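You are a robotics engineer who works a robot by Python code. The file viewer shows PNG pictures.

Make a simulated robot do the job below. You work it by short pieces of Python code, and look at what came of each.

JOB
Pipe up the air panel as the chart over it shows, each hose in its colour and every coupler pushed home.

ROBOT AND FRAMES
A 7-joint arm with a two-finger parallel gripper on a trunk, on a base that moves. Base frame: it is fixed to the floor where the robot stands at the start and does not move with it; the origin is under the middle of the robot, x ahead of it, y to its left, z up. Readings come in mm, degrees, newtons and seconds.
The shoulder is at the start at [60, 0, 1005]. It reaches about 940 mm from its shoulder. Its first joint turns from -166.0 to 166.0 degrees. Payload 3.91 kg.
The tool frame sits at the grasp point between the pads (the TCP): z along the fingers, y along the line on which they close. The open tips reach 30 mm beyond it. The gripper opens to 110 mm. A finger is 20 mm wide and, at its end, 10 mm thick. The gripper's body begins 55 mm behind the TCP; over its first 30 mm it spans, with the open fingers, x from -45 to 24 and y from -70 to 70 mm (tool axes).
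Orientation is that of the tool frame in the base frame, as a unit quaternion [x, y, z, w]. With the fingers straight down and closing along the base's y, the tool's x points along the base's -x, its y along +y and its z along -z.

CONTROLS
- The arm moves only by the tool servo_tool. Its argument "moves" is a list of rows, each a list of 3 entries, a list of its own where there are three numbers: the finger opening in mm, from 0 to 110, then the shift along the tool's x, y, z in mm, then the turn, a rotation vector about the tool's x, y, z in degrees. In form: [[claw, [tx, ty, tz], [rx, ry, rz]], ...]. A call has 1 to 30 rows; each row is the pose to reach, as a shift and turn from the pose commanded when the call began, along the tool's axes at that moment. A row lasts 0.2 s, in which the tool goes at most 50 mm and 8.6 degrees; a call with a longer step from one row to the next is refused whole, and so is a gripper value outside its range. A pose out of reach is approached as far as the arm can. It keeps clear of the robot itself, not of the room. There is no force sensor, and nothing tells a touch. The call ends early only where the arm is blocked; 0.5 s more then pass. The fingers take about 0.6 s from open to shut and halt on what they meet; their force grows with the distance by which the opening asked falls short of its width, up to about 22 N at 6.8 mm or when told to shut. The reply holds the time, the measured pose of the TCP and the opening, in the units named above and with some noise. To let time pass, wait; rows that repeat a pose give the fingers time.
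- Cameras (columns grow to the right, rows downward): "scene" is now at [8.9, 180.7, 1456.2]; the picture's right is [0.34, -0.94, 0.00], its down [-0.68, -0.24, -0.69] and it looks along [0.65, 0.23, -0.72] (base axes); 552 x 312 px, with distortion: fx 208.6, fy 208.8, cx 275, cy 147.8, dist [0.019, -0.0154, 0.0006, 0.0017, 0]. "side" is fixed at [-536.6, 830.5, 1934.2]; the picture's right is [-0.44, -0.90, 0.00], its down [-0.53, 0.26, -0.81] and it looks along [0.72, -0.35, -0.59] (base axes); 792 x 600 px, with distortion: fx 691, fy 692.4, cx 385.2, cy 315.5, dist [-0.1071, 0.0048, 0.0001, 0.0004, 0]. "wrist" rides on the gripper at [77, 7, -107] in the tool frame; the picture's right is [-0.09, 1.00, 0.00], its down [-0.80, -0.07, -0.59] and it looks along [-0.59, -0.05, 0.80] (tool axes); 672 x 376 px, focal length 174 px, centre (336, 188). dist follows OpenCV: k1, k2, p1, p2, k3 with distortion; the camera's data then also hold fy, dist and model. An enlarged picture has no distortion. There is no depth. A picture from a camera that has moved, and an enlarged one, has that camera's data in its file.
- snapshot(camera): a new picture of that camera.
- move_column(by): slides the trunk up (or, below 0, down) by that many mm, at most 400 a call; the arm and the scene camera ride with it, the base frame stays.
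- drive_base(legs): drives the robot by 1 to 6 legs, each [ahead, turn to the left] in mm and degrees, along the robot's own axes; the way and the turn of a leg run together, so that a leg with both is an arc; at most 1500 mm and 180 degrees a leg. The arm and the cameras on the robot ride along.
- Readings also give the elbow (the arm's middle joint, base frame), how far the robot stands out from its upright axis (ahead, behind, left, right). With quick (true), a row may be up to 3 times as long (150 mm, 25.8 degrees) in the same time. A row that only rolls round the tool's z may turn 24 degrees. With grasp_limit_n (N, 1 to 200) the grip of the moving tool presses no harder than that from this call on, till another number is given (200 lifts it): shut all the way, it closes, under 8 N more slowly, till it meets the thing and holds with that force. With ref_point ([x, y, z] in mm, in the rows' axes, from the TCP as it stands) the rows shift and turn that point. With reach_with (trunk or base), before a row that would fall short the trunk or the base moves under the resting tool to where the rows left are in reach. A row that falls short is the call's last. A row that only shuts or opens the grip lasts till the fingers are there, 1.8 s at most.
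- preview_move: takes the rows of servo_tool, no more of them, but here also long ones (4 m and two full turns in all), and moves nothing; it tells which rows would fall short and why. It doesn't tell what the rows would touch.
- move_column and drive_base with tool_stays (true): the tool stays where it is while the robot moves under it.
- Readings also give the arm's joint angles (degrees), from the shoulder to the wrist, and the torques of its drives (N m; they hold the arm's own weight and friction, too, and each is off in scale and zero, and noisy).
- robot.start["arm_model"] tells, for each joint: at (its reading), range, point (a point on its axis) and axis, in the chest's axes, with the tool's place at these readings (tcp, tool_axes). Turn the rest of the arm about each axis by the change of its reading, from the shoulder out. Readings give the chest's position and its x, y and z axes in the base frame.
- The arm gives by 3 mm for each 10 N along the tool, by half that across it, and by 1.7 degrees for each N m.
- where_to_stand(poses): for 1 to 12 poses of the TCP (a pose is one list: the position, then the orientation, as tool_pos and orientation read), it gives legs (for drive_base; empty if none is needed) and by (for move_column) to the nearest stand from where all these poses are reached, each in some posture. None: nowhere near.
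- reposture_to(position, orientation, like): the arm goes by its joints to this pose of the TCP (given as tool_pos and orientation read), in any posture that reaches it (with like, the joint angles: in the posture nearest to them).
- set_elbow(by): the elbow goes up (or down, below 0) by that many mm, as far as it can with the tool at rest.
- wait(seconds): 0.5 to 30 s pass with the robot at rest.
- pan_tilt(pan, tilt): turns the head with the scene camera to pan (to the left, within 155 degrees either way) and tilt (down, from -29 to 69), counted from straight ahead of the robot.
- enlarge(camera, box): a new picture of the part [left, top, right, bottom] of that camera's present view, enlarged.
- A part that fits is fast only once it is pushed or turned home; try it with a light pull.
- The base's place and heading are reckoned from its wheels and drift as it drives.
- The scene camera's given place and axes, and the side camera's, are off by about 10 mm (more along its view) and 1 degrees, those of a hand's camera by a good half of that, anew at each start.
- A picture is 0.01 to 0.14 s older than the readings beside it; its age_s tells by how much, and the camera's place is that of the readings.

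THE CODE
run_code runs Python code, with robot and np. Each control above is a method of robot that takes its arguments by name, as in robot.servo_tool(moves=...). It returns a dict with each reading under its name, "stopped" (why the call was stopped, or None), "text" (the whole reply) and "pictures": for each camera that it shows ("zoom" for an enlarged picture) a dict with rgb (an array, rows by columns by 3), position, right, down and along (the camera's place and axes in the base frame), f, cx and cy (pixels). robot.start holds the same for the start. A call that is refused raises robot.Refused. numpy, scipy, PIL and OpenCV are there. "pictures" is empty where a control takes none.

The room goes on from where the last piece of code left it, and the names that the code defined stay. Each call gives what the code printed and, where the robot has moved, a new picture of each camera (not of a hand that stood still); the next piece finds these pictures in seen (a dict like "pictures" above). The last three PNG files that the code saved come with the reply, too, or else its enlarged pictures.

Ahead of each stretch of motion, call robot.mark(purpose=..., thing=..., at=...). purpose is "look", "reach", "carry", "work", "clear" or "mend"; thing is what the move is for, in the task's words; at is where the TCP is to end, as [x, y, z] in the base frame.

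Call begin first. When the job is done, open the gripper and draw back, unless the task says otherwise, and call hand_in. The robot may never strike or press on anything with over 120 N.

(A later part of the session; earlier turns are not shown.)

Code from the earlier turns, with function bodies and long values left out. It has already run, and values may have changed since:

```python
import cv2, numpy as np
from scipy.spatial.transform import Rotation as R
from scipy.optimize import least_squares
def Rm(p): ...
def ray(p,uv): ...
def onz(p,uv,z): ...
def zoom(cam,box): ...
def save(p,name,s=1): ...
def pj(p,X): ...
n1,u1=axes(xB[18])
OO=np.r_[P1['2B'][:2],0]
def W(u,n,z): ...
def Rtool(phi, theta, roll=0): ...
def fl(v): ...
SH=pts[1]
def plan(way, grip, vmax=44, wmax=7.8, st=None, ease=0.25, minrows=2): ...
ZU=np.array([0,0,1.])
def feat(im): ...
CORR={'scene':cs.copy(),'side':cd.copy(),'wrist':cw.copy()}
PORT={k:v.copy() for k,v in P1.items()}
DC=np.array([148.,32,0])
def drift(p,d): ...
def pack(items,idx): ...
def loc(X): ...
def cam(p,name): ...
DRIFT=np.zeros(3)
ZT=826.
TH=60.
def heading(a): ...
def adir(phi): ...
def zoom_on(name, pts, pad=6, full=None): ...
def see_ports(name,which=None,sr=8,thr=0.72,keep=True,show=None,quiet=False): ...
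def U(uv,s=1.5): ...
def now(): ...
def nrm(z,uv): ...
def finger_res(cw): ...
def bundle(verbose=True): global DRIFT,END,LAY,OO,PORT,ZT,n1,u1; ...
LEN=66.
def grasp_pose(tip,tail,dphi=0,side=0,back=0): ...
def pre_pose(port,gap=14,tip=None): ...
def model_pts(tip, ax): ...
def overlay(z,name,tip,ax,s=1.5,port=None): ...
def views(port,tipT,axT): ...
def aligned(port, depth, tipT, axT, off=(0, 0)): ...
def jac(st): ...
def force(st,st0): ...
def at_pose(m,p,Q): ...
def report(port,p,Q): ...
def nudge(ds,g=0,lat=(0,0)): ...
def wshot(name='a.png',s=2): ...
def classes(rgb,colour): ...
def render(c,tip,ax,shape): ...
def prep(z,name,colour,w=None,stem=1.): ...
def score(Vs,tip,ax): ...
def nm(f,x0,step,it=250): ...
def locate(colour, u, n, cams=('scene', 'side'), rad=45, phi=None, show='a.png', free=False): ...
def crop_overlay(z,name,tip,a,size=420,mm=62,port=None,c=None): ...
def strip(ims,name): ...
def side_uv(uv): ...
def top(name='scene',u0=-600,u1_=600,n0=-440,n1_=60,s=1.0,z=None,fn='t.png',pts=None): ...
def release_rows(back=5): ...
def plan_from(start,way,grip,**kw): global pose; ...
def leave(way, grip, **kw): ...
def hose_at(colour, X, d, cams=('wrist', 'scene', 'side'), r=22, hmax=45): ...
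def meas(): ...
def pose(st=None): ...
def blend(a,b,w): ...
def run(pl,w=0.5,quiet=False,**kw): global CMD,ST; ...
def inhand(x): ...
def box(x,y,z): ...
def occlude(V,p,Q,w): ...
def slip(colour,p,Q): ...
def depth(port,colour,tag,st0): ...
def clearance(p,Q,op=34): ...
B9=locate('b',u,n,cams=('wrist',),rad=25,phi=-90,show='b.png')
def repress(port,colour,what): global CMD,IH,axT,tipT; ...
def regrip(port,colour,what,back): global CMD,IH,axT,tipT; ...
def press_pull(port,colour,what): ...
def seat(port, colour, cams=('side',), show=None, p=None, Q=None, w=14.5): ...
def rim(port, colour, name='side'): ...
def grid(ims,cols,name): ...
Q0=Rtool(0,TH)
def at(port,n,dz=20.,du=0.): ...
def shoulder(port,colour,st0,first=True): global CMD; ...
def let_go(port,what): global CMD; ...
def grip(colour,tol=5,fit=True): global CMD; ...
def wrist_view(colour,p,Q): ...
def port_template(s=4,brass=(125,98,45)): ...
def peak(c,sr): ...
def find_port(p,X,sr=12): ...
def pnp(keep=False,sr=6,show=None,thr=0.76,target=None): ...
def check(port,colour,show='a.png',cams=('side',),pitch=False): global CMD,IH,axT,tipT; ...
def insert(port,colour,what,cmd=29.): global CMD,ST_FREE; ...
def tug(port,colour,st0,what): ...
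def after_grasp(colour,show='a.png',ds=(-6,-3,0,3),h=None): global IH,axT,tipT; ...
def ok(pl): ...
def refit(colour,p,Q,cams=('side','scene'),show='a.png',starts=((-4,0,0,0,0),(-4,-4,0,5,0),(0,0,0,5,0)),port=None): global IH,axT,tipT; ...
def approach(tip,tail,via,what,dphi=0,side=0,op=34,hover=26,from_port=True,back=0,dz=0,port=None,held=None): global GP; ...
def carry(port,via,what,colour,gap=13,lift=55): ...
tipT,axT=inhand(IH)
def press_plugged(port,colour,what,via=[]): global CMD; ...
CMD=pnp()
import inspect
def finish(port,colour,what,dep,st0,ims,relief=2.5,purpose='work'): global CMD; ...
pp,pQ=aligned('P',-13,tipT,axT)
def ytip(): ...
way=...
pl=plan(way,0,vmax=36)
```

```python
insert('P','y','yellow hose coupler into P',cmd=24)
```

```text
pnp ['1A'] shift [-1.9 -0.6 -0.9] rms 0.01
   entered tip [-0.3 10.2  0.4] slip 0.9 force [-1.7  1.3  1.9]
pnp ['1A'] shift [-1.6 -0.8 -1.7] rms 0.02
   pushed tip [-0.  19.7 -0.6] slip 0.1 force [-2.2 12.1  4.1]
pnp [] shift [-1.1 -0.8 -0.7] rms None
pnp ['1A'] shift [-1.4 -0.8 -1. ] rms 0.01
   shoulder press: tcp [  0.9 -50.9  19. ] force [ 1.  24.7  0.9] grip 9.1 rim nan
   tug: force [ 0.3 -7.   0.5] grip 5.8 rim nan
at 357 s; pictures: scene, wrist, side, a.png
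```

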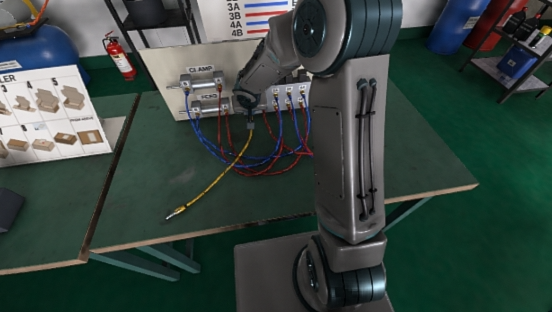

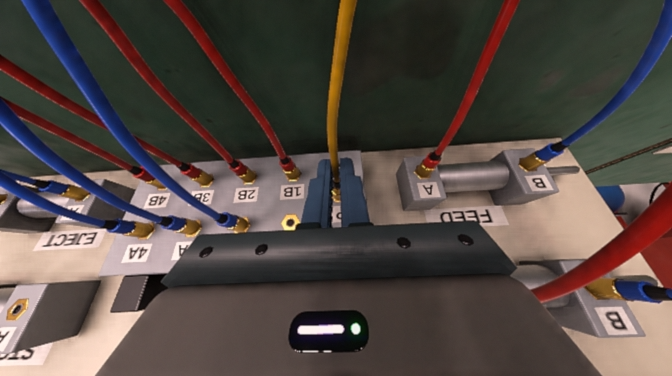

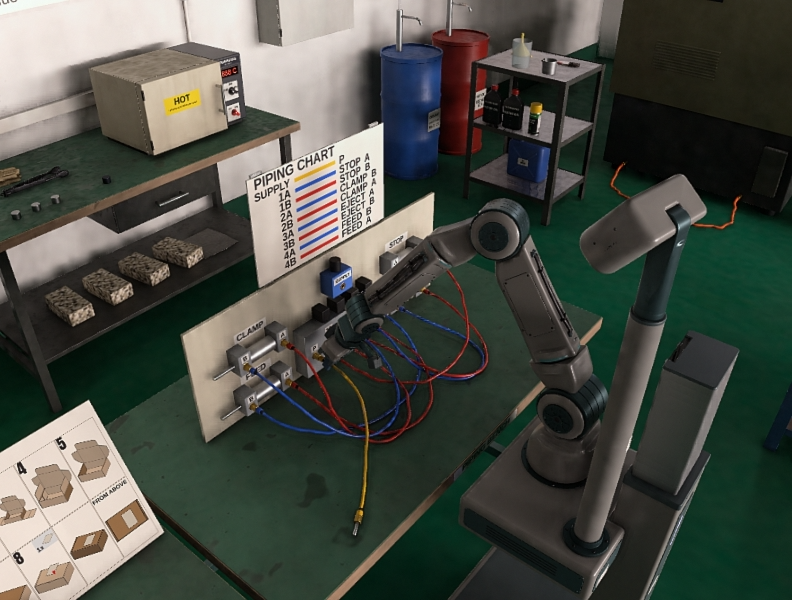

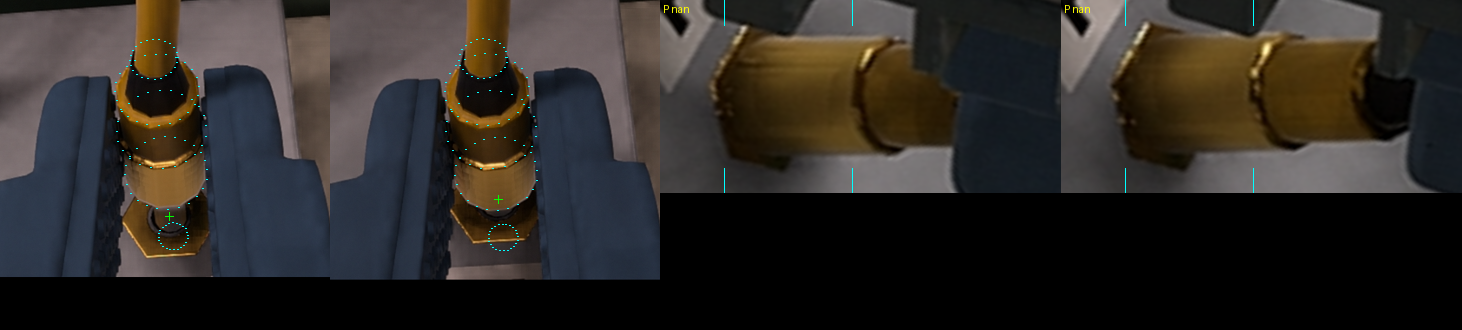

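```python
c=loc(onz(cam(seen['side'],'side'),(359,517),826.4)); print(c)
tip,tail=locate('y',c[0],c[1],phi=135,rad=25); print(loc(tip),loc(tail))
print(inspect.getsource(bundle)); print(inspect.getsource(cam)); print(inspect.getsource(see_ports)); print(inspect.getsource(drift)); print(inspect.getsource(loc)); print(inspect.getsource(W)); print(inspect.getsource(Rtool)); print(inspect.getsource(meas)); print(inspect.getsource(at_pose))
```

```text
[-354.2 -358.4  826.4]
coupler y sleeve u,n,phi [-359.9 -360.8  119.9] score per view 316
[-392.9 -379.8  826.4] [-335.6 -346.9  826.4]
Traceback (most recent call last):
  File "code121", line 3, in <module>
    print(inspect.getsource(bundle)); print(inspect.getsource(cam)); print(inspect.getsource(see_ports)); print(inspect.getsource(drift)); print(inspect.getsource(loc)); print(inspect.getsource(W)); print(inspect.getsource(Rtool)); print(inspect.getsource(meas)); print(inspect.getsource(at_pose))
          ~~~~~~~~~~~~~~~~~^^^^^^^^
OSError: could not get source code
at 357 s; pictures: a.png
```

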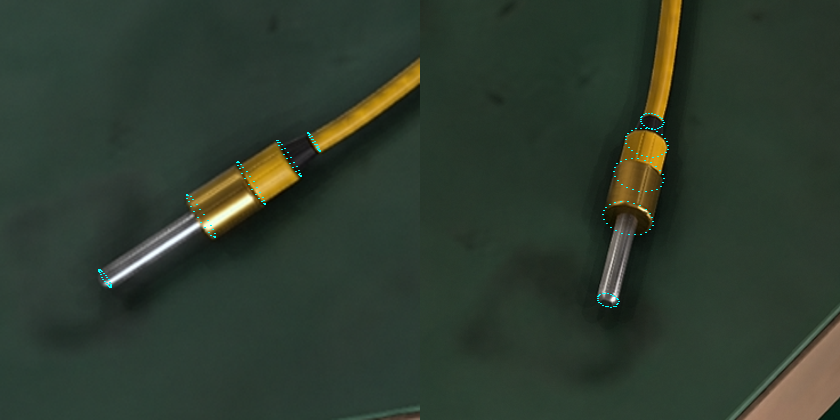

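```python
print(DRIFT,DC,CORR,OO,u1,n1,SH,ZT)
print(robot.start['arm_model'])
print({k:np.round(loc(v),1).tolist() for k,v in PORT.items()})
print(loc(B9[0]),loc(B9[1]))
```

```text
# bundle (verbose=True) ('OLD', 'OBS', 'EOLD', 'EOBS', 'names', 'index', 'EN', 'pack', 'sorted', 'set', 'np', 'array', 'r_', 'full', 'len', 'enumerate', 'PORT', 'END', 'max', 'dot', 'OO', 'u1', 'copy', 'n1', 'arctan2', 'CORR', 'DRIFT', 'ZT', 'ravel', 'zeros', 'least_squares', 'x', 'dict', 'zip', 'reshape', 'sqrt', 'diag', 'linalg', 'inv', 'jac', 'T', 'printoptions', 'print', 'mean', 'round', 'degrees', 'loc', 'abs', 'finger_res') ('verbose', 'items', 'it', 'idx', 'views', 'v', 'i', 'X', 'k', 'L0', 'n_', 'x0', 'f', 's', 'x', 'P', 'E', 'c', 'sd_') [None, 2, 18, 3, 'view', 0, 'cam', 1, 0.7, 0.5, 1.4, 2.0, 'wrist', 0.2, 0.6, -2, 'f', 'position', 'along', 'scene', 'side', 9, 6, 'soft_l1', ('loss',), 16, 23, 21, '2B', ('scene', 'side', 'wrist'), ('precision',), 'rms', 'drift', 'yaw', 'axis z', 'sd yaw,n,zt', 24, 'sd cw', 12, ('SUP', 'P', '4A', 'CLB', 'EJB'), 'view res', 124, -1, 'fingers'] 

[-1.2 -1.5 -0.8] [148.  32.   0.] {'scene': array([ 5.1,  0.9, 13. , -0.2, -0.6, -0. ]), 'side': array([-0.8, -0.4, -9.7,  0.7, -0.1, -0.1]), 'wrist': array([-1.3, -2.6,  5.6, -0.1,  0.3, -0.5])} [742.  316.6   0. ] [ 0.4 -0.9  0. ] [0.9 0.4 0. ] [ 203.1   55.5 1004.9] 817.4244014434122
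{'at': [21.07, -0.18, -14.54, 70.85, -0.06, 109.31, -35.62], 'range': [[-164.0, 164.0], [-84.0, 118.0], [-147.0, 147.0], [2.0, 147.0], [-164.0, 164.0], [-115.0, 115.0], [-172.0, 172.0]], 'point': [[60.0, 0.0, -159.9], [60.0, 0.0, 0.1], [59.7, 0.1, 114.1], [89.6, -21.6, 380.2], [165.4, -75.9, 452.9], [347.9, -206.8, 531.6], [347.9, -206.8, 461.6]], 'axis': [[0.0, 0.0, -1.0], [0.3595, 0.9331, 0.0], [-0.0029, 0.0011, 1.0], [0.5823, 0.813, 0.0008], [0.767, -0.5498, 0.3308], [0.5826, 0.8128, -0.0001], [0.0, -0.0001, -1.0]], 'slides': [False, False, False, False, False, False, False], 'tcp': [347.9, -206.8, 326.6], 'tool_axes': [[-1.0, 0.0002, 0.0], [0.0002, 1.0, -0.0001], [0.0, -0.0001, -1.0]]}
{'SUP': [2.9, 0.0, 1042.9], 'P': [-104.2, 0.0, 898.5], '1A': [-52.0, 0.0, 926.6], '2A': [-0.0, 0.0, 926.7], '3A': [52.1, 0.0, 926.7], '4A': [104.3, -0.0, 926.7], '1B': [-52.0, 0.0, 870.5], '2B': [0.0, 0.0, 870.5], '3B': [52.2, 0.0, 870.5], '4B': [104.4, 0.0, 870.6], 'CLB': [-307.7, 0.0, 993.6], 'CLA': [-197.5, 0.0, 993.6], 'FDB': [-307.6, 0.0, 878.4], 'FDA': [-197.3, -0.0, 878.4], 'STA': [203.5, 0.0, 993.9], 'STB': [313.8, 0.0, 993.9], 'EJA': [203.6, 0.0, 878.6], 'EJB': [314.0, 0.0, 878.7]}
[534.3 211.3 826.4] [468.5 206.  826.4]
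at 357 s; pictures: none, as the robot has not moved
```

```python
def foot(c,h,box_):
    a=adir(h); l=np.cross(ZU,a); P=[]
    (x0,x1),(y0,y1)=box_
    for t in np.linspace(0,1,12):
        P+=[(x0+(x1-x0)*t,y0),(x0+(x1-x0)*t,y1),(x0,y0+(y1-y0)*t),(x1,y0+(y1-y0)*t)]
    return loc(np.array([W(c[0],c[1],0)+a*x+l*y for x,y in P]))[:,:2]
def simdrive(legs,c,h):
    c=np.array(c,float); m={}
    for d,t in legs:
        for i in range(40):
            hh=np.radians(h+t/80); c=c+d/40*np.array([-np.sin(hh),np.cos(hh)]); h+=t/40
            for k,bx,lo,hi in [('top',((-250,170),(-230,230)),(-595,-430),(600,270)),('legs',((-250,250),(-258,258)),(510,-420),(575,260)),('rack',((-250,250),(-258,258)),(1360,-1560),(2040,-935))]:
                B=foot(c,h,bx); m[k]=min(m.get(k,1e9),round(float(np.linalg.norm(np.maximum(np.maximum(lo-B,B-hi),0),axis=1).min())))
        print([d,t],'->',c,round(h))
    print(m)
LEGS=[[-230,-25],[110,-65],[430,0],[628,90],[270,0]]
simdrive(LEGS,(20.8,-658.6),0)
p,Q=CMD
way=[(p-n1*12+ZU*70,Q),(W(-100,-150,1090),Rtool(-10,TH)),(W(-90,-240,1130),Rtool(-40,TH))]
pl=plan(way,(26,34,.2,.8),vmax=45); assert ok(pl)
let_go('P','yellow hose coupler in P')
pl=plan(way,(26,34,.2,.8),vmax=45)
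robot.mark(purpose='clear',thing='yellow hose coupler in P',at=fl(way[-1][0])); run(pl)
robot.mark(purpose='look',thing='floor beside and behind the robot',at=fl(way[-1][0]))
ST=robot.pan_tilt(pan=-125,tilt=58); print(ST['text'])
```

```text
[-230, -25] -> [ -28.6 -881.4] -25
[110, -65] -> [  59.3 -825.4] -90
[430, 0] -> [ 489.3 -825.4] -90
[628, 90] -> [ 889.1 -425.6] 0
[270, 0] -> [ 889.1 -155.6] 0
{'top': 59, 'legs': 56, 'rack': 305}
10 rows: every row is in reach | clearance ('valve', 41.9) | wrist from shoulder [448, 461]
t 360.1 at [ -85.2 -239.8 1129.2] grip 34.1 q [ 13. -10.  39. 117. -24.  60.  76.] off [ 4.8  0.2 -0.8] 0.35
clock: 362.4
tool_pos: [488.0, 300.7, 1129.8]
orientation: [0.136, 0.957, -0.033, 0.254]
gripper_width: 34.1
joint angles: [13.4, -10.3, 39.4, 116.7, -23.5, 60.5, 75.9]
joint torques: [-0.64, -4.58, -0.51, -8.32, -0.54, -0.02, 0.05]
elbow: [158.8, 72.7, 1385.8]
trunk travel left (down, up): [-450.0, 160.0]
robot x, y, heading: [147.6, 31.9, 23.8]
stands out: [455.0, 250.0, 258.0, 258.0]
chest position: [146.9, 30.0, 1005.7]
chest axes: [[0.9151, 0.4032, 0.0], [-0.4032, 0.9151, -0.0001], [0.0, 0.0001, 1.0]]
head pan, tilt: [-125.1, 58.0]
at 362 s; pictures: scene, wrist, side
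```

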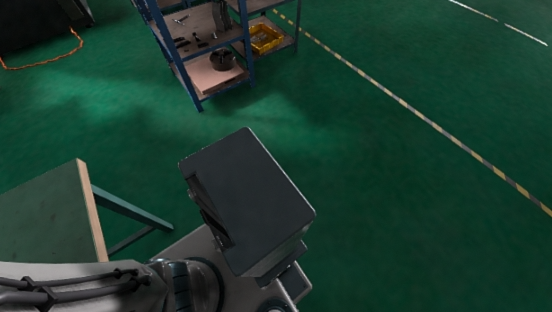

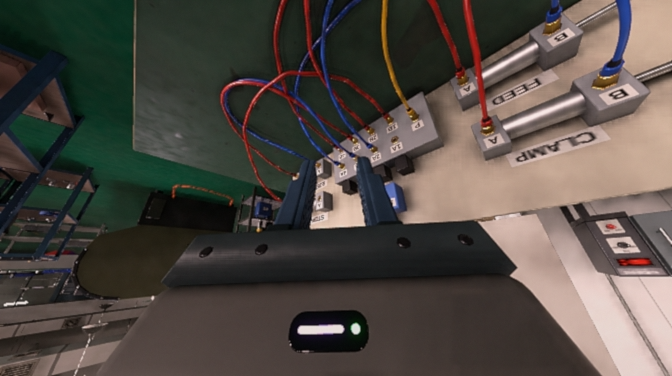

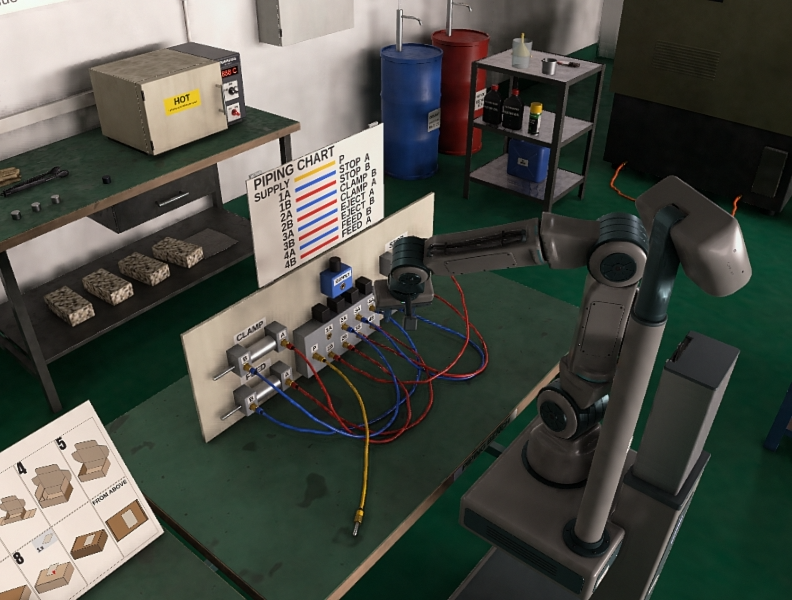

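```python
cs=cam(seen['scene'],'scene')
print('leg foot',loc(onz(cs,(172,228),0)),'corner',loc(onz(cs,(78,158),818)),'rack',loc(onz(cs,(201,111),0)))
LEGS=[[-230,-25],[110,-65],[475,0],[628,90],[290,0]]
simdrive(LEGS,(20.8,-658.6),0)
robot.mark(purpose='reach',thing='blue hose behind the panel',at=fl(W(825,280,1130)))
robot.pan_tilt(pan=62,tilt=48)
ST=robot.drive_base(legs=LEGS); print(ST['text']); CMD=meas()
print(loc(np.r_[ST['robot x, y, heading'][:2],0]))
```

```text
leg foot [ 551.8 -382.     0. ] corner [ 598.1 -432.1  818. ] rack [1377.3 -955.4    0. ]
[-230, -25] -> [ -28.6 -881.4] -25
[110, -65] -> [  59.3 -825.4] -90
[475, 0] -> [ 534.3 -825.4] -90
[628, 90] -> [ 934.1 -425.6] 0
[290, 0] -> [ 934.1 -135.6] 0
{'top': 62, 'legs': 101, 'rack': 267}
clock: 378.3
tool_pos: [1350.5, -228.9, 1129.7]
orientation: [0.117, 0.959, -0.029, 0.257]
gripper_width: 34.1
joint angles: [13.4, -10.4, 39.6, 116.9, -23.9, 60.4, 76.4]
joint torques: [-0.63, -4.42, -0.5, -8.18, -0.61, -0.06, 0.06]
elbow: [1026.8, -468.3, 1381.5]
trunk travel left (down, up): [-450.0, 160.0]
robot x, y, heading: [1018.9, -508.6, 25.5]
stands out: [455.0, 257.0, 279.0, 258.0]
chest position: [1019.7, -508.4, 1004.7]
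chest axes: [[0.9007, 0.4344, -0.0003], [-0.4344, 0.9007, -0.0001], [0.0002, 0.0002, 1.0]]
head pan, tilt: [62.0, 47.9]
cut short: leg 4
[866.8 -79.4   0. ]
at 378 s; pictures: scene, wrist, side
```

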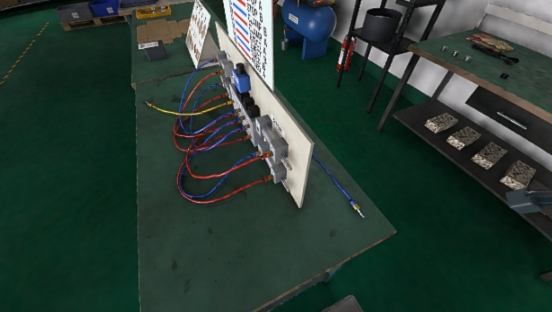

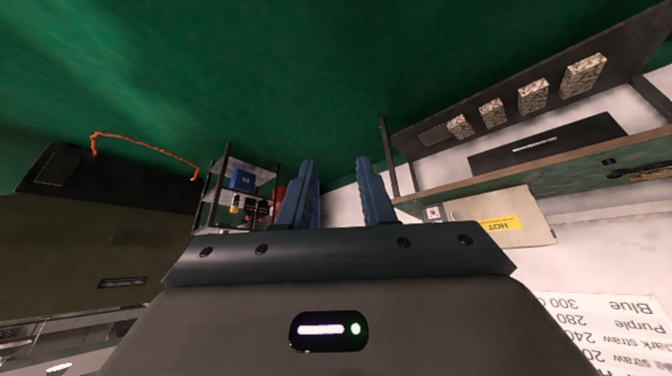

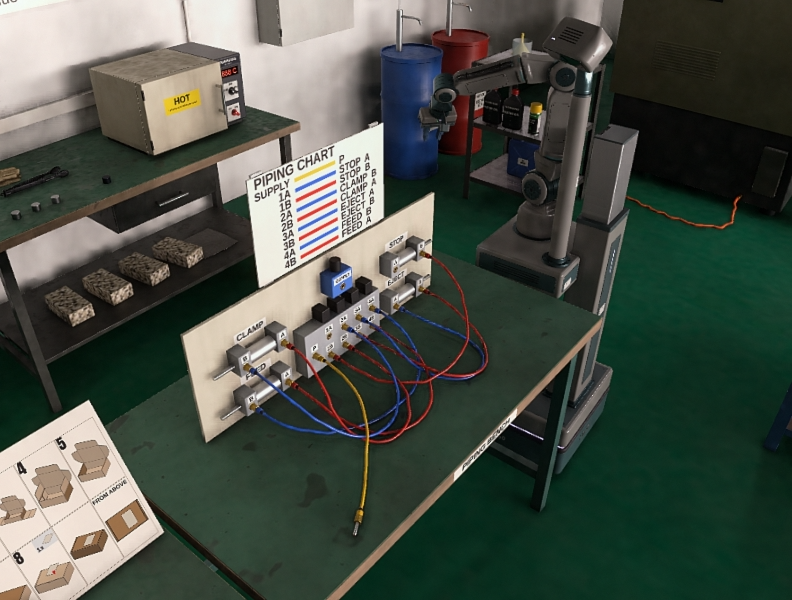

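```python
print({k:v for k,v in ST.items() if k not in('text','pictures')})
cs=cam(seen['scene'],'scene')
print('corner back right',loc(onz(cs,(397,232),818)),'panel foot',loc(onz(cs,(301,207),818)),'b9',loc(onz(cs,(356,207),826)),'yellow',loc(onz(cs,(151,104),826)))
save(zoom('side',[460,330,660,520]),'a.png'); save(zoom('scene',[230,130,430,312]),'b.png')
```

```text
{'stopped': None, 'clock': 378.3, 'tool_pos': [1350.5, -228.9, 1129.7], 'orientation': [0.117, 0.959, -0.029, 0.257], 'gripper_width': 34.1, 'joint angles': [13.4, -10.4, 39.6, 116.9, -23.9, 60.4, 76.4], 'joint torques': [-0.63, -4.42, -0.5, -8.18, -0.61, -0.06, 0.06], 'elbow': [1026.8, -468.3, 1381.5], 'trunk travel left (down, up)': [-450.0, 160.0], 'robot x, y, heading': [1018.9, -508.6, 25.5], 'stands out': [455.0, 257.0, 279.0, 258.0], 'chest position': [1019.7, -508.4, 1004.7], 'chest axes': [[0.9007, 0.4344, -0.0003], [-0.4344, 0.9007, -0.0001], [0.0002, 0.0002, 1.0]], 'head pan, tilt': [62.0, 47.9], 'cut short': 'leg 4'}
corner back right [581.4 302.8 818. ] panel foot [392.7  89.9 818. ] b9 [470.4 242.9 826. ] yellow [-394.6 -301.4  826. ]
at 378 s; pictures: a.png, b.png
```

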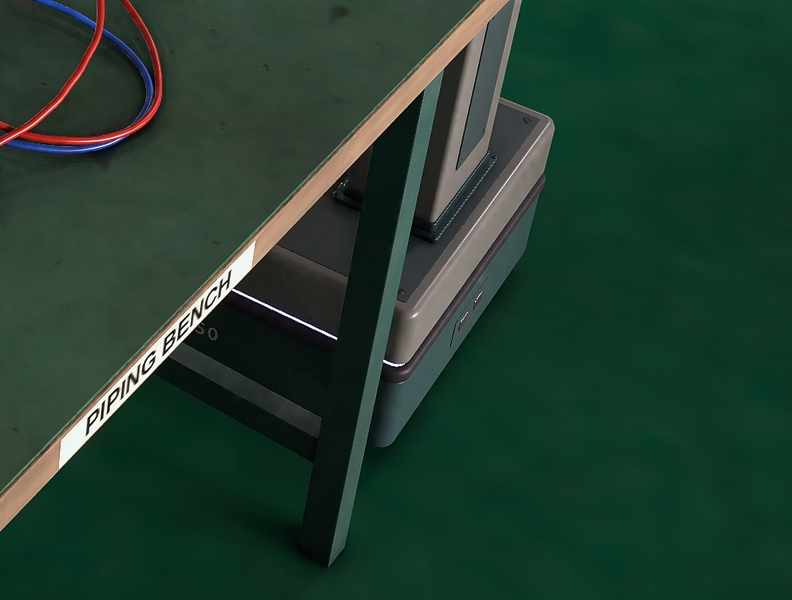

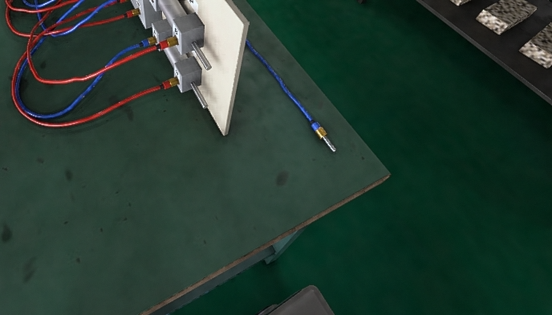

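```python
see_ports('side',which=['SUP','1A','STA'],sr=6,keep=False)
def reframe(src,dst,dyaw):
    # carries my world model: the point src (xy) goes to dst, turned by dyaw degrees
    global OO,u1,n1,Q0,DRIFT,B9,Y4
    Rz=R.from_rotvec([0,0,np.radians(dyaw)]); s=np.r_[src[:2],0]; d=np.r_[dst[:2],0]; T=lambda X:Rz.apply(np.asarray(X)-s)+d
    for k in PORT: PORT[k]=T(PORT[k])
    OO=T(OO); u1=Rz.apply(u1); n1=Rz.apply(n1); Q0=Rtool(0,TH)
    t=T(DC+[DRIFT[0],DRIFT[1],0])-DC; DRIFT=np.array([t[0],t[1],DRIFT[2]+dyaw])
    B9=tuple(T(x) for x in B9); Y4=tuple(T(x) for x in Y4)
def set_sh():
    global SH
    SH=np.array(ST['chest position'])+60*np.array(ST['chest axes'][0]); c=ST['robot x, y, heading']
    print('robot',loc(np.r_[c[:2],0])[:2],'heading',round(c[2]-np.degrees(np.arctan2(n1[1],n1[0])),2),'shoulder',loc(SH))
Y4=(tip.copy(),tail.copy())
ty,ly=locate('y',-394,-301,phi=120,cams=('scene',),rad=25,show='b.png')
tb,lb=locate('b',470,243,phi=-86,cams=('scene',),rad=25,show='a.png')
A=np.array([(Y4[0]+Y4[1])/2,(B9[0]+B9[1])/2]); B_=np.array([(ty+ly)/2,(tb+lb)/2])
ang=lambda v:np.degrees(np.arctan2(v[1],v[0]))
print('span',np.linalg.norm(A[1]-A[0]),np.linalg.norm(B_[1]-B_[0]),'yaw',ang(B_[1]-B_[0])-ang(A[1]-A[0]),loc(B_)-loc(A))
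```

```text
side view 107 {'SUP': (-0.1, 0.1), '1A': (0.1, -0.1), 'STA': (0.2, -0.2)}
coupler y sleeve u,n,phi [-394.7 -305.9  119.5] score per view 225
coupler b sleeve u,n,phi [469.8 242.4 -90.4] score per view 364
span 1037.5388765452801 1032.9344907996726 yaw -1.2341386815845823 [[-34.8  54.9   0. ]
 [-26.6  33.7   0. ]]
at 378 s; pictures: b.png, a.png
```

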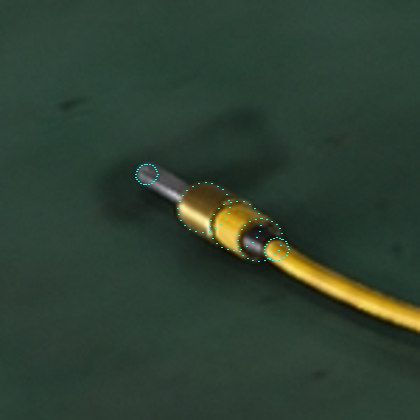

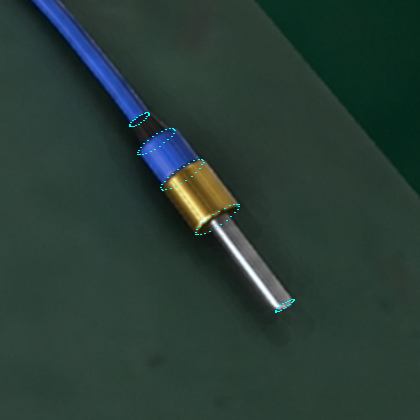

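```python
reframe(A[1],B_[1],-1.23); set_sh(); tip,tail=tb,lb; print(loc(tip),loc(tail),heading(tip-tail),loc(CMD[0]))
approach(tip,tail,[(W(600,240,1110),Rtool(-70,TH)),(W(485,210,1020),Rtool(-88,TH))],"blue hose's coupler behind the panel",from_port=False)
grip('b')
```

```text
robot [ 900.2 -104.7] heading 2.94 shoulder [ 897.   -43.9 1004.7]
[534.4 209.1 826.4] [468.4 208.2 826.4] -89.17077110161476 [ 769.3  309.1 1130.6]
14 rows: every row is in reach | clearance ('board', 89.2) | wrist from shoulder [452, 595]
t 381.2 at [475.4 208.2 874.5] grip 34.1 q [-53.  45.  13.  86. -21.  79. 166.] off [-1.  -0.1 -1.8] 0.34
coupler b sleeve u,n,phi [498.3 210.9 -90.7] score per view 170
   fixed cameras minus wrist [-1.9 -2.2  0. ]
t 382.4 at [476.7 209.7 851.5] grip 13.8 q [-55.  46.   9.  88. -19.  75. 165.] off [0.3 1.4 1.2] 0.43
in hand [ 0.3 -1.  -0.1  0.6  0. ] score 77
at 382 s; pictures: scene, wrist, side, b.png, a.png
```

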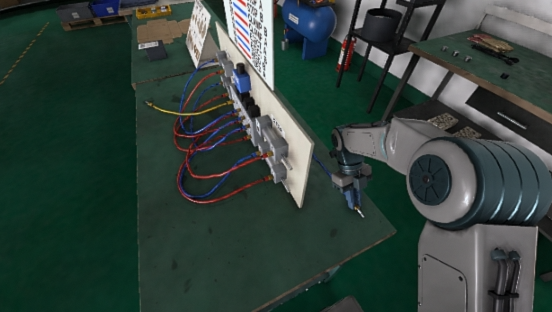

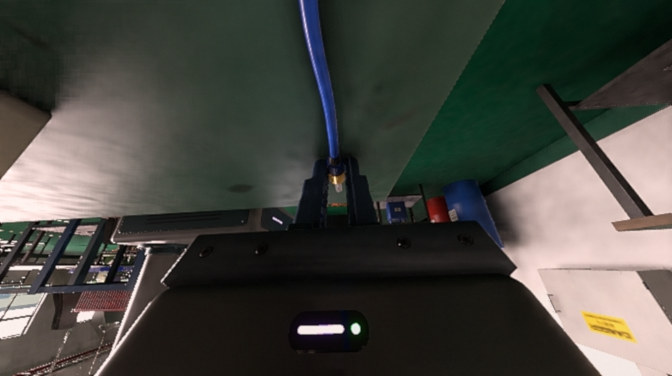

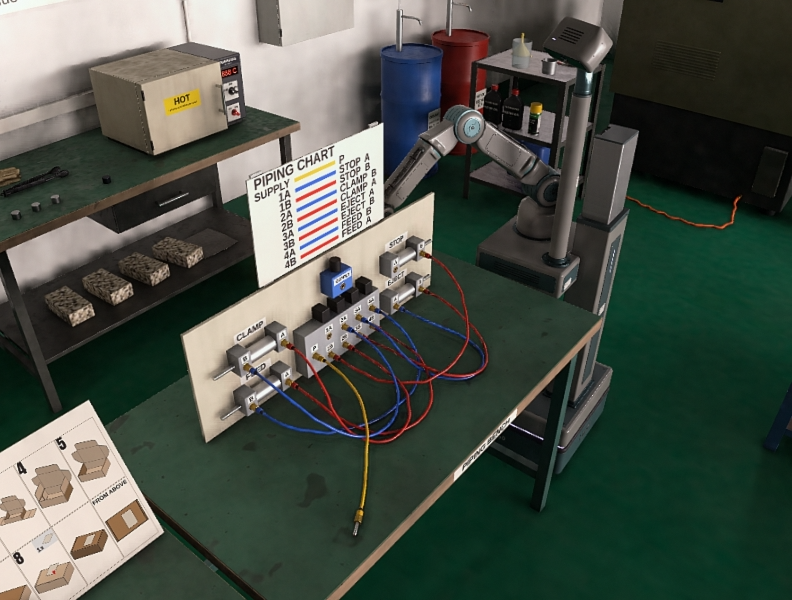

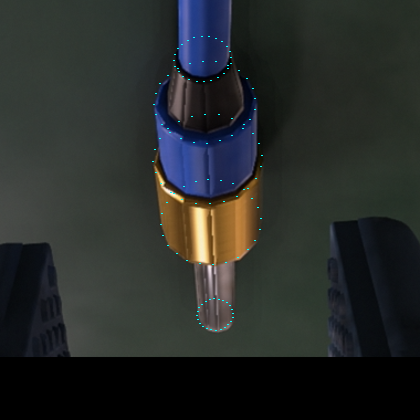

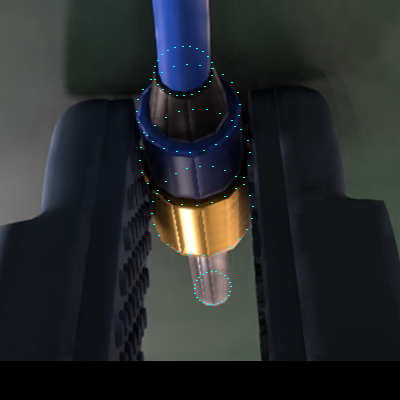

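```python
p,Q=CMD
def rel(ahead,left,z):
    c=ST['robot x, y, heading']; h=np.radians(c[2]); return np.array([c[0]+ahead*np.cos(h)-left*np.sin(h),c[1]+ahead*np.sin(h)+left*np.cos(h),z])
way=[(p+ZU*70+u1*15,Q),(W(545,210,1120),Rtool(-72,55)),(W(570,230,1420),Rtool(-25,30)),(W(620,270,1610),Rtool(10,10)),(W(850,310,1610),Rtool(0,10)),(rel(390,-200,1600),Rtool(-18,10))]
pl=plan(way,0,vmax=42); print(len(pl)); assert ok(pl)
robot.mark(purpose='carry',thing='blue hose from behind the panel to 1A',at=fl(way[-1][0])); run(pl);
```

```text
32
32 rows: every row is in reach | clearance ('board', 82.0) | wrist from shoulder [571, 679]
t 390.4 at [1081.8  297.3 1600.1] grip 13.8 q [-46. -25. -35.  64. -43.  58.  16.] off [2.6 1.9 0.1] 0.27
at 391 s; pictures: scene, wrist, side
```

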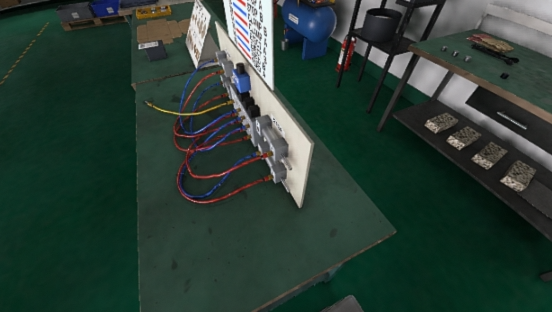

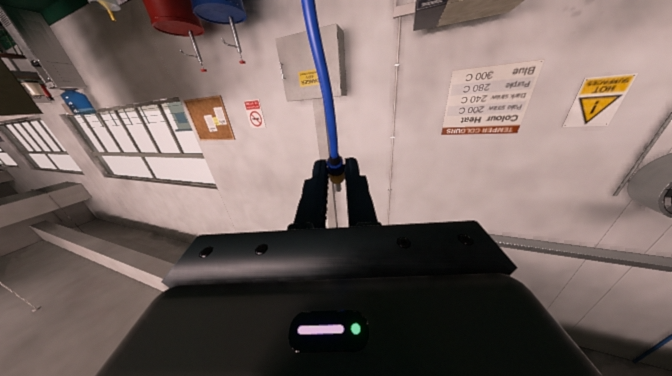

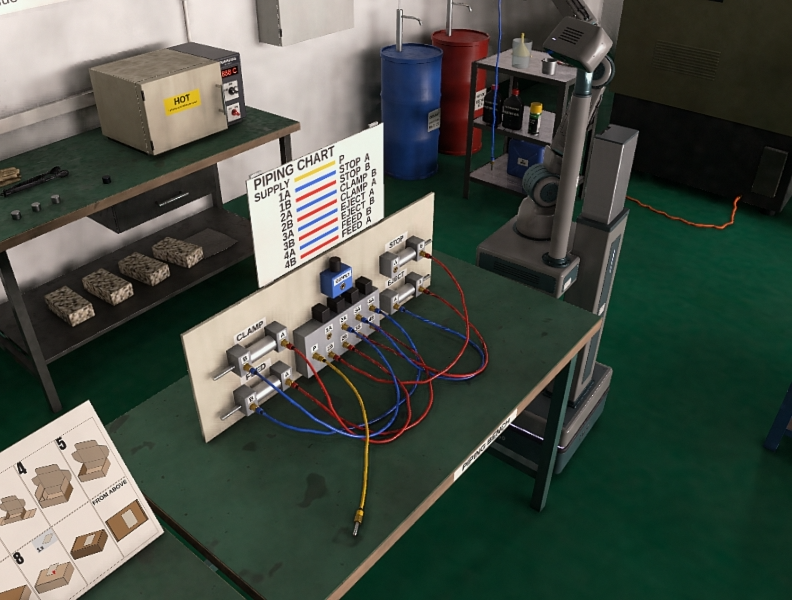

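```python
cd=cam(seen['side'],'side'); o=cd['position']; r_=ray(cd,(492,171)); X=CMD[0]-adir(-18)*55; t=np.linalg.norm((X-o)[:2])/np.linalg.norm(r_[:2]); print('free tip',loc(o+r_*t))
LEGS=[[-400,0],[-640,-93],[-560,0]]
simdrive(LEGS+[[400,90]],(900.2,-104.7),2.94)
robot.mark(purpose='carry',thing='blue hose from behind the panel to 1A',at=fl(W(400,-270,1600)))
ST=robot.drive_base(legs=LEGS); print(ST['text']); CMD=meas(); set_sh()
```

```text
free tip [1065.8  240.   912.1]
[-400, 0] -> [ 920.7 -504.2] 3
[-640, -93] -> [ 526.5 -918.7] -90
[-560, 0] -> [ -33.5 -918.1] -90
[400, 90] -> [ 221.4 -663.7] 0
{'top': 62, 'legs': 25, 'rack': 231}
clock: 400.4
tool_pos: [-96.0, -443.8, 1600.5]
orientation: [0.51, 0.572, -0.425, 0.482]
gripper_width: 13.8
joint angles: [-45.5, -25.0, -35.2, 63.7, -43.0, 58.2, 16.3]
joint torques: [-0.56, 3.17, 3.12, -5.77, -0.39, -1.1, 0.03]
elbow: [-205.2, -39.1, 1362.9]
trunk travel left (down, up): [-450.0, 160.0]
robot x, y, heading: [-101.2, -8.5, -61.9]
stands out: [426.0, 256.0, 279.0, 258.0]
chest position: [-101.8, -3.3, 1004.8]
chest axes: [[0.4708, -0.8822, 0.0], [0.8822, 0.4708, 0.0], [0.0, 0.0, 1.0]]
head pan, tilt: [62.0, 47.9]
cut short: leg 2
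robot [   8.7 -947.2] heading -84.46 shoulder [  63.4 -940.  1004.8]
at 401 s; pictures: scene, wrist, side
```

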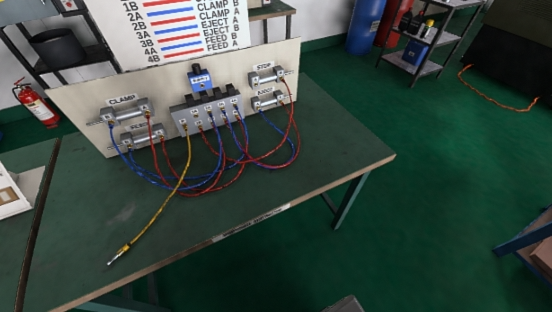

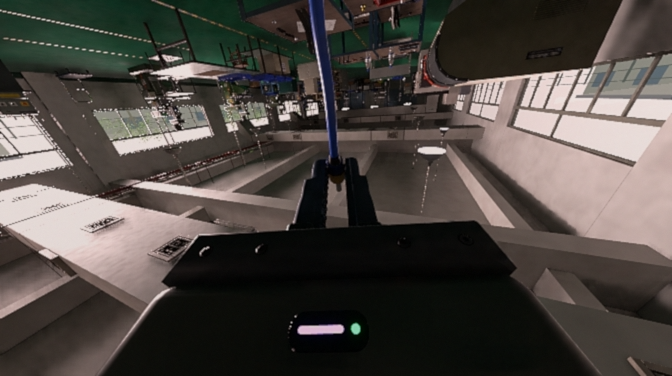

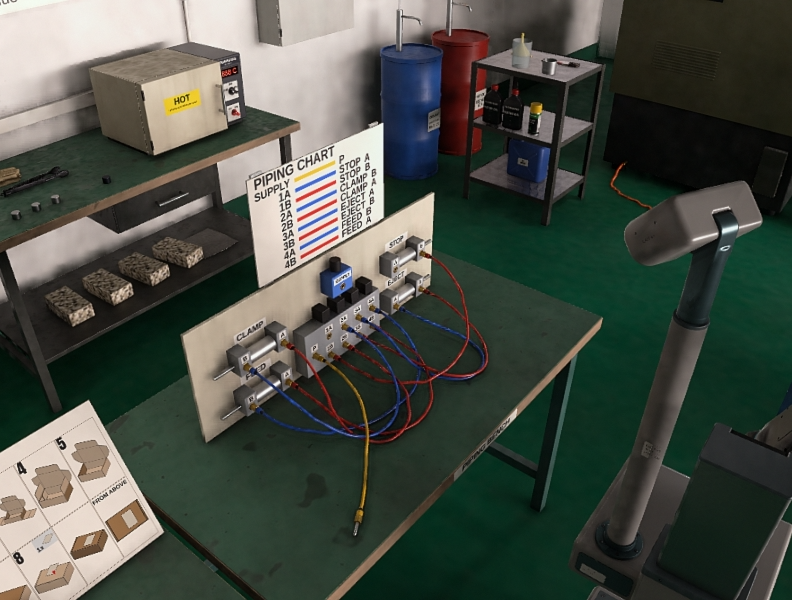

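```python
cs=cam(seen['scene'],'scene')
c=loc(onz(cs,(122,251),826.4)); print('yellow',c,'corner',loc(onz(cs,(396,154),818)))
ty,ly=locate('y',c[0],c[1],phi=120,cams=('scene',),rad=25,show='b.png')
A=np.array([(Y4[0]+Y4[1])/2,W(598,-432,818)]); B_=np.array([(ty+ly)/2,onz(cs,(396,154),818)])
yaw=ang(B_[1]-B_[0])-ang(A[1]-A[0]); print('span',np.linalg.norm(A[1]-A[0]),np.linalg.norm(B_[1]-B_[0]),'yaw',yaw,loc(B_)-loc(A))
reframe(A[0],B_[0],yaw)
def register(obs,extra=[],apply=True):
    # obs: port sightings; extra: (model point, camera, pixel)
    it=[(PORT[k],cam(m,nme),uv,.25 if nme=='wrist' else .6) for nme,_,k,m,uv in obs]+[e+(.6,) for e in extra]
    def f(x):
        Rz=R.from_rotvec([0,0,np.radians(x[2])]); r=[]
        for X,c,uv,sd in it:
            Y=Rz.apply(X-OO)+OO+x[0]*u1+x[1]*n1; r+=list((pj(c,Y)-uv)*np.dot(Y-c['position'],c['along'])/c['f']/sd)
        return np.r_[r,x/[30,30,3]]
    s=least_squares(f,np.zeros(3),loss='soft_l1'); x=s.x
    with np.printoptions(precision=2): print('register du,dn,yaw',x,'res',s.fun[:-3])
    if apply: reframe(OO,OO+x[0]*u1+x[1]*n1,x[2])
    return x
def ysight():
    c=loc(Y4[0]*(1-38/LEN)+Y4[1]*38/LEN); t,l=locate('y',c[0],c[1],phi=120,cams=('scene',),rad=15,show=None)
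    z=cam(zoom_on('scene',np.array([t,l])),'scene'); return [((Y4[0]+Y4[1])/2,z,pj(z,(t+l)/2))]
obs=see_ports('scene',which=['SUP','1A','STA'],sr=14,keep=False,show='a.png')
register(obs,ysight()); set_sh()
```

```text
yellow [-375.6 -394.6  826.4] corner [ 582.2 -402.9  818. ]
coupler y sleeve u,n,phi [-377.8 -395.7  123.4] score per view 434
span 964.7281544293802 964.2215056913634 yaw 3.820134255246984 [[-17.7 -35.1   0. ]
 [-15.8  29.1   0. ]]
scene view 108 {'SUP': (-0.3, -0.5), '1A': (-0.5, -0.6), 'STA': (-0.4, -0.7)}
coupler y sleeve u,n,phi [-359.9 -361.2  119.8] score per view 438
register du,dn,yaw [-0.32 -0.49  0.03] res [-0.15 -0.37  0.17 -0.36  0.32 -0.79 -0.35  0.68]
robot [ -11.1 -936.4] heading -88.3 shoulder [  43.9 -932.9 1004.8]
at 407 s; pictures: b.png, a.png
```

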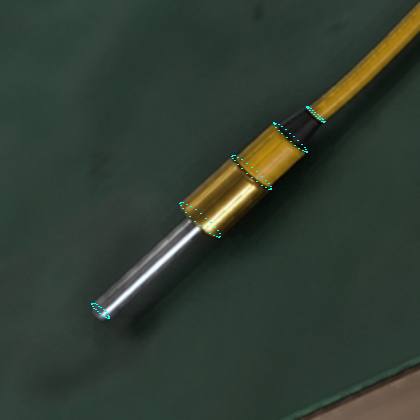

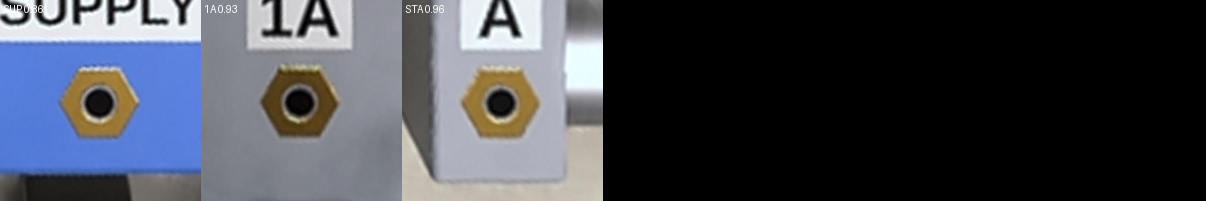

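```python
LEGS=[[262,88.3],[85,0]]
simdrive(LEGS,(-11.1,-936.4),-88.3)
robot.mark(purpose='carry',thing='blue hose from behind the panel to 1A',at=fl(W(355,-290,1600)))
robot.pan_tilt(pan=-10,tilt=52)
ST=robot.drive_base(legs=LEGS); print(ST['text']); CMD=meas(); set_sh()
```

```text
[262, 88.3] -> [ 153.9 -766.5] 0
[85, 0] -> [ 153.9 -681.5] 0
{'top': 81, 'legs': 99, 'rack': 891}
clock: 414.5
tool_pos: [638.7, -74.4, 1599.8]
orientation: [-0.01, 0.767, 0.012, 0.642]
gripper_width: 13.8
joint angles: [-45.4, -25.0, -35.1, 63.7, -42.9, 58.1, 16.3]
joint torques: [-0.5, 3.19, 3.07, -5.91, -0.39, -1.07, 0.03]
elbow: [226.5, -147.8, 1362.6]
trunk travel left (down, up): [-450.0, 160.0]
robot x, y, heading: [198.8, -45.7, 23.3]
stands out: [426.0, 259.0, 258.0, 258.0]
chest position: [198.4, -42.0, 1003.4]
chest axes: [[0.9191, 0.394, -0.0001], [-0.394, 0.9191, 0.0], [0.0001, 0.0, 1.0]]
head pan, tilt: [-10.0, 51.9]
cut short: leg 1
robot [ 155.6 -684.3] heading -3.1 shoulder [ 155.5 -623.1 1003.4]
at 415 s; pictures: scene, wrist, side
```

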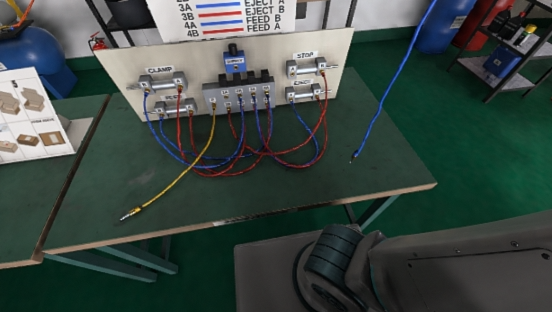

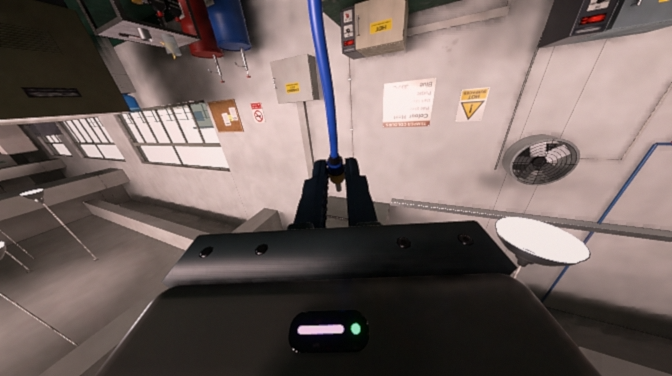

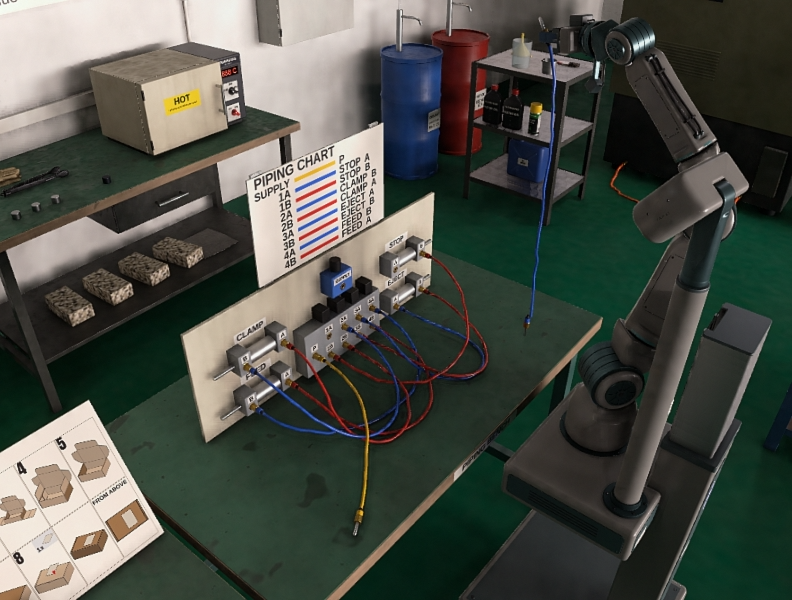

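```python
cs=cam(seen['scene'],'scene')
c=loc(onz(cs,(135,211),826.4)); print('yellow',c,'corner',loc(onz(cs,(437,184),818)))
ty,ly=locate('y',c[0],c[1],phi=120,cams=('scene',),rad=25,show=None)
A=np.array([(Y4[0]+Y4[1])/2,W(598,-432,818)]); B_=np.array([(ty+ly)/2,onz(cs,(437,184),818)])
yaw=ang(B_[1]-B_[0])-ang(A[1]-A[0]); print('span',np.linalg.norm(A[1]-A[0]),np.linalg.norm(B_[1]-B_[0]),'yaw',yaw,loc(B_)-loc(A))
reframe(A[0],B_[0],yaw)
obs=see_ports('scene',which=['SUP','1A','STA'],sr=14,keep=False,show='a.png')
register(obs,ysight()); set_sh(); CMD=meas(); print(loc(CMD[0]),heading(CMD[1].apply([0,0,1])))
see_ports('side',which=['SUP','1A','STA'],sr=6,keep=False);
```

```text
yellow [-338.5 -337.6  826.4] corner [ 607.2 -458.6  818. ]
coupler y sleeve u,n,phi [-343.  -338.9  117.2] score per view 382
span 964.7281544293802 961.9291006317617 yaw -2.9294840194016984 [[ 16.8  22.1   0. ]
 [  9.2 -26.6   0. ]]
scene view 109 {'SUP': (-2.1, 0.3), '1A': (-2.2, 0.2), 'STA': (-2.5, 0.5)}
coupler y sleeve u,n,phi [-360.2 -361.1  119.6] score per view 382
register du,dn,yaw [-2.01  0.77  0.2 ] res [ 0.08 -0.23  0.38 -0.39  0.2  -0.74 -0.84  0.56]
robot [ 155.3 -681.5] heading -0.38 shoulder [ 152.3 -620.4 1003.4]
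[ 359.7 -289.9 1600.5] -21.77015468524516
side view 110 {'SUP': (-0.1, 0.1), '1A': (0.1, -0.1), 'STA': (0.2, -0.2)}
at 422 s; pictures: a.png
```

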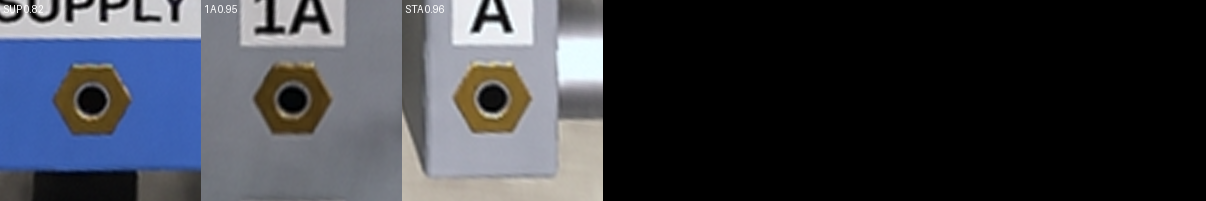

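```python
pp,pQ=aligned('1A',-15,tipT,axT)
way=[(W(545,-175,1580),Rtool(-14,10)),(W(545,-170,1495),Rtool(-10,12)),(W(400,-190,1478),Rtool(5,25)),(W(200,-220,1388),Rtool(20,45)),(W(30,-230,1230),Rtool(25,58)),(W(-50,-200,1060),Rtool(12,TH)),(pp-n1*45+ZU*14,pQ),(pp,pQ)]
pl=plan(way,0,vmax=42); assert ok(pl)
robot.mark(purpose='carry',thing='blue hose coupler to 1A',at=fl(pp)); run(pl); check('1A','b',pitch=True)
```

```text
31 rows: every row is in reach | clearance ('valve', 49.6) | wrist from shoulder [441, 721]
t 433.1 at [-53.3 -74.  954.7] grip 13.8 q [-51.  30. -33. 104.  10.  24.  16.] off [-1.1 -0.9  3. ] 0.32
pnp ['1A', 'STA'] shift [-1.6 -1.5 -2.4] rms 0.03
in hand [ 0.3 -1.  -0.1  0.6  0. ] -> [-1.7 -0.3 -0.1  1.3  0.3] score 127
tip rel 1A [ -3.04 -19.63   1.65] axis [ -0.66 100.     0.66]
at 433 s; pictures: scene, wrist, side, a.png
```

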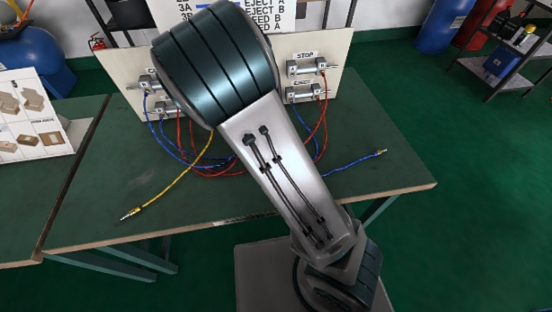

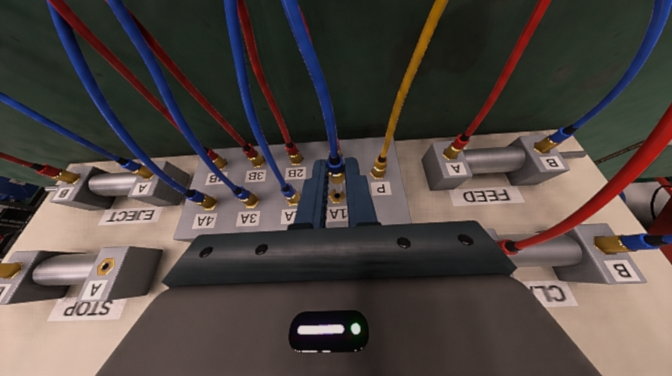

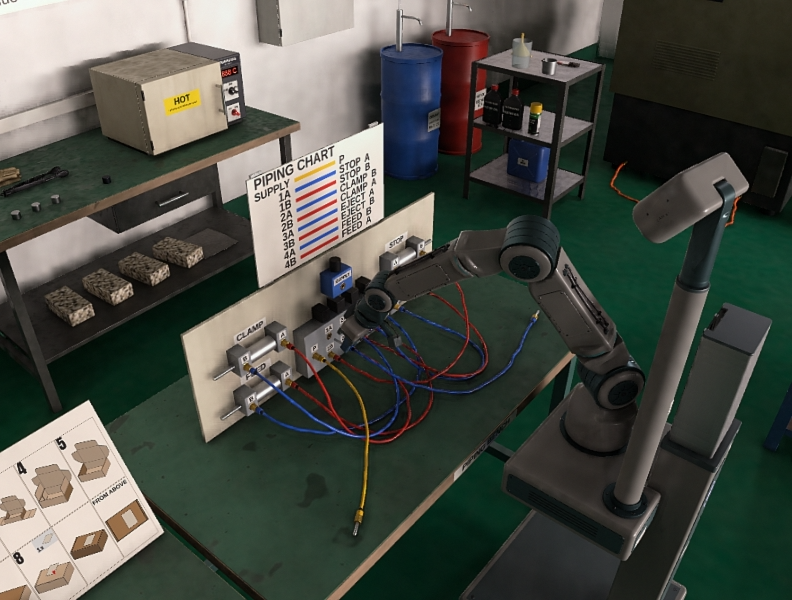

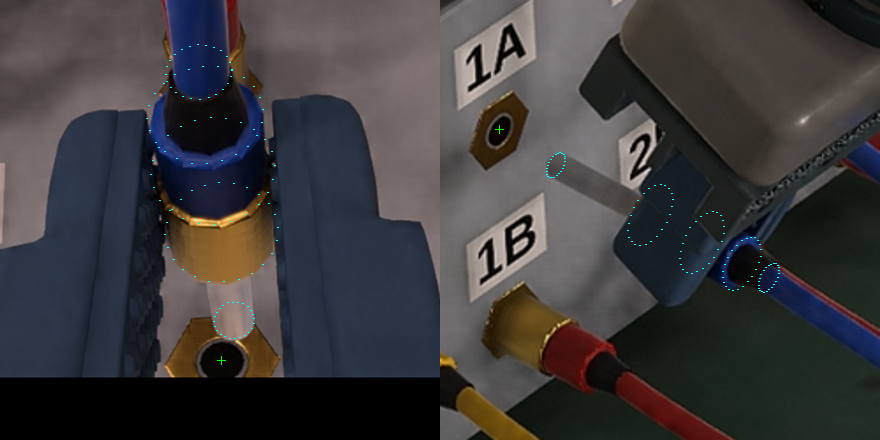

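```python
insert('1A','b','blue hose coupler into 1A',cmd=24)
```

```text
pnp ['STA'] shift [-0.9 -1.1 -1.1] rms 0.01
   entered tip [ 1.1  9.3 -0.7] slip -0.4 force [-0.2 -2.4  2.4]
pnp ['STA'] shift [-1.2 -0.7 -1.1] rms 0.01
   pushed tip [ 0.  16.3 -1.5] slip -0.9 force [-3.1 12.7 -1.6]
pnp ['STA'] shift [-1.2 -0.7 -2.1] rms 0.01
pnp ['STA'] shift [-1.4 -0.3 -0.9] rms 0.01
   shoulder press: tcp [ -1.6 -57.5  20.6] force [-2.6 36.4  1.2] grip 9.3 rim 16.94
CHECK SEAT
at 439 s; pictures: scene, wrist, side, a.png
```

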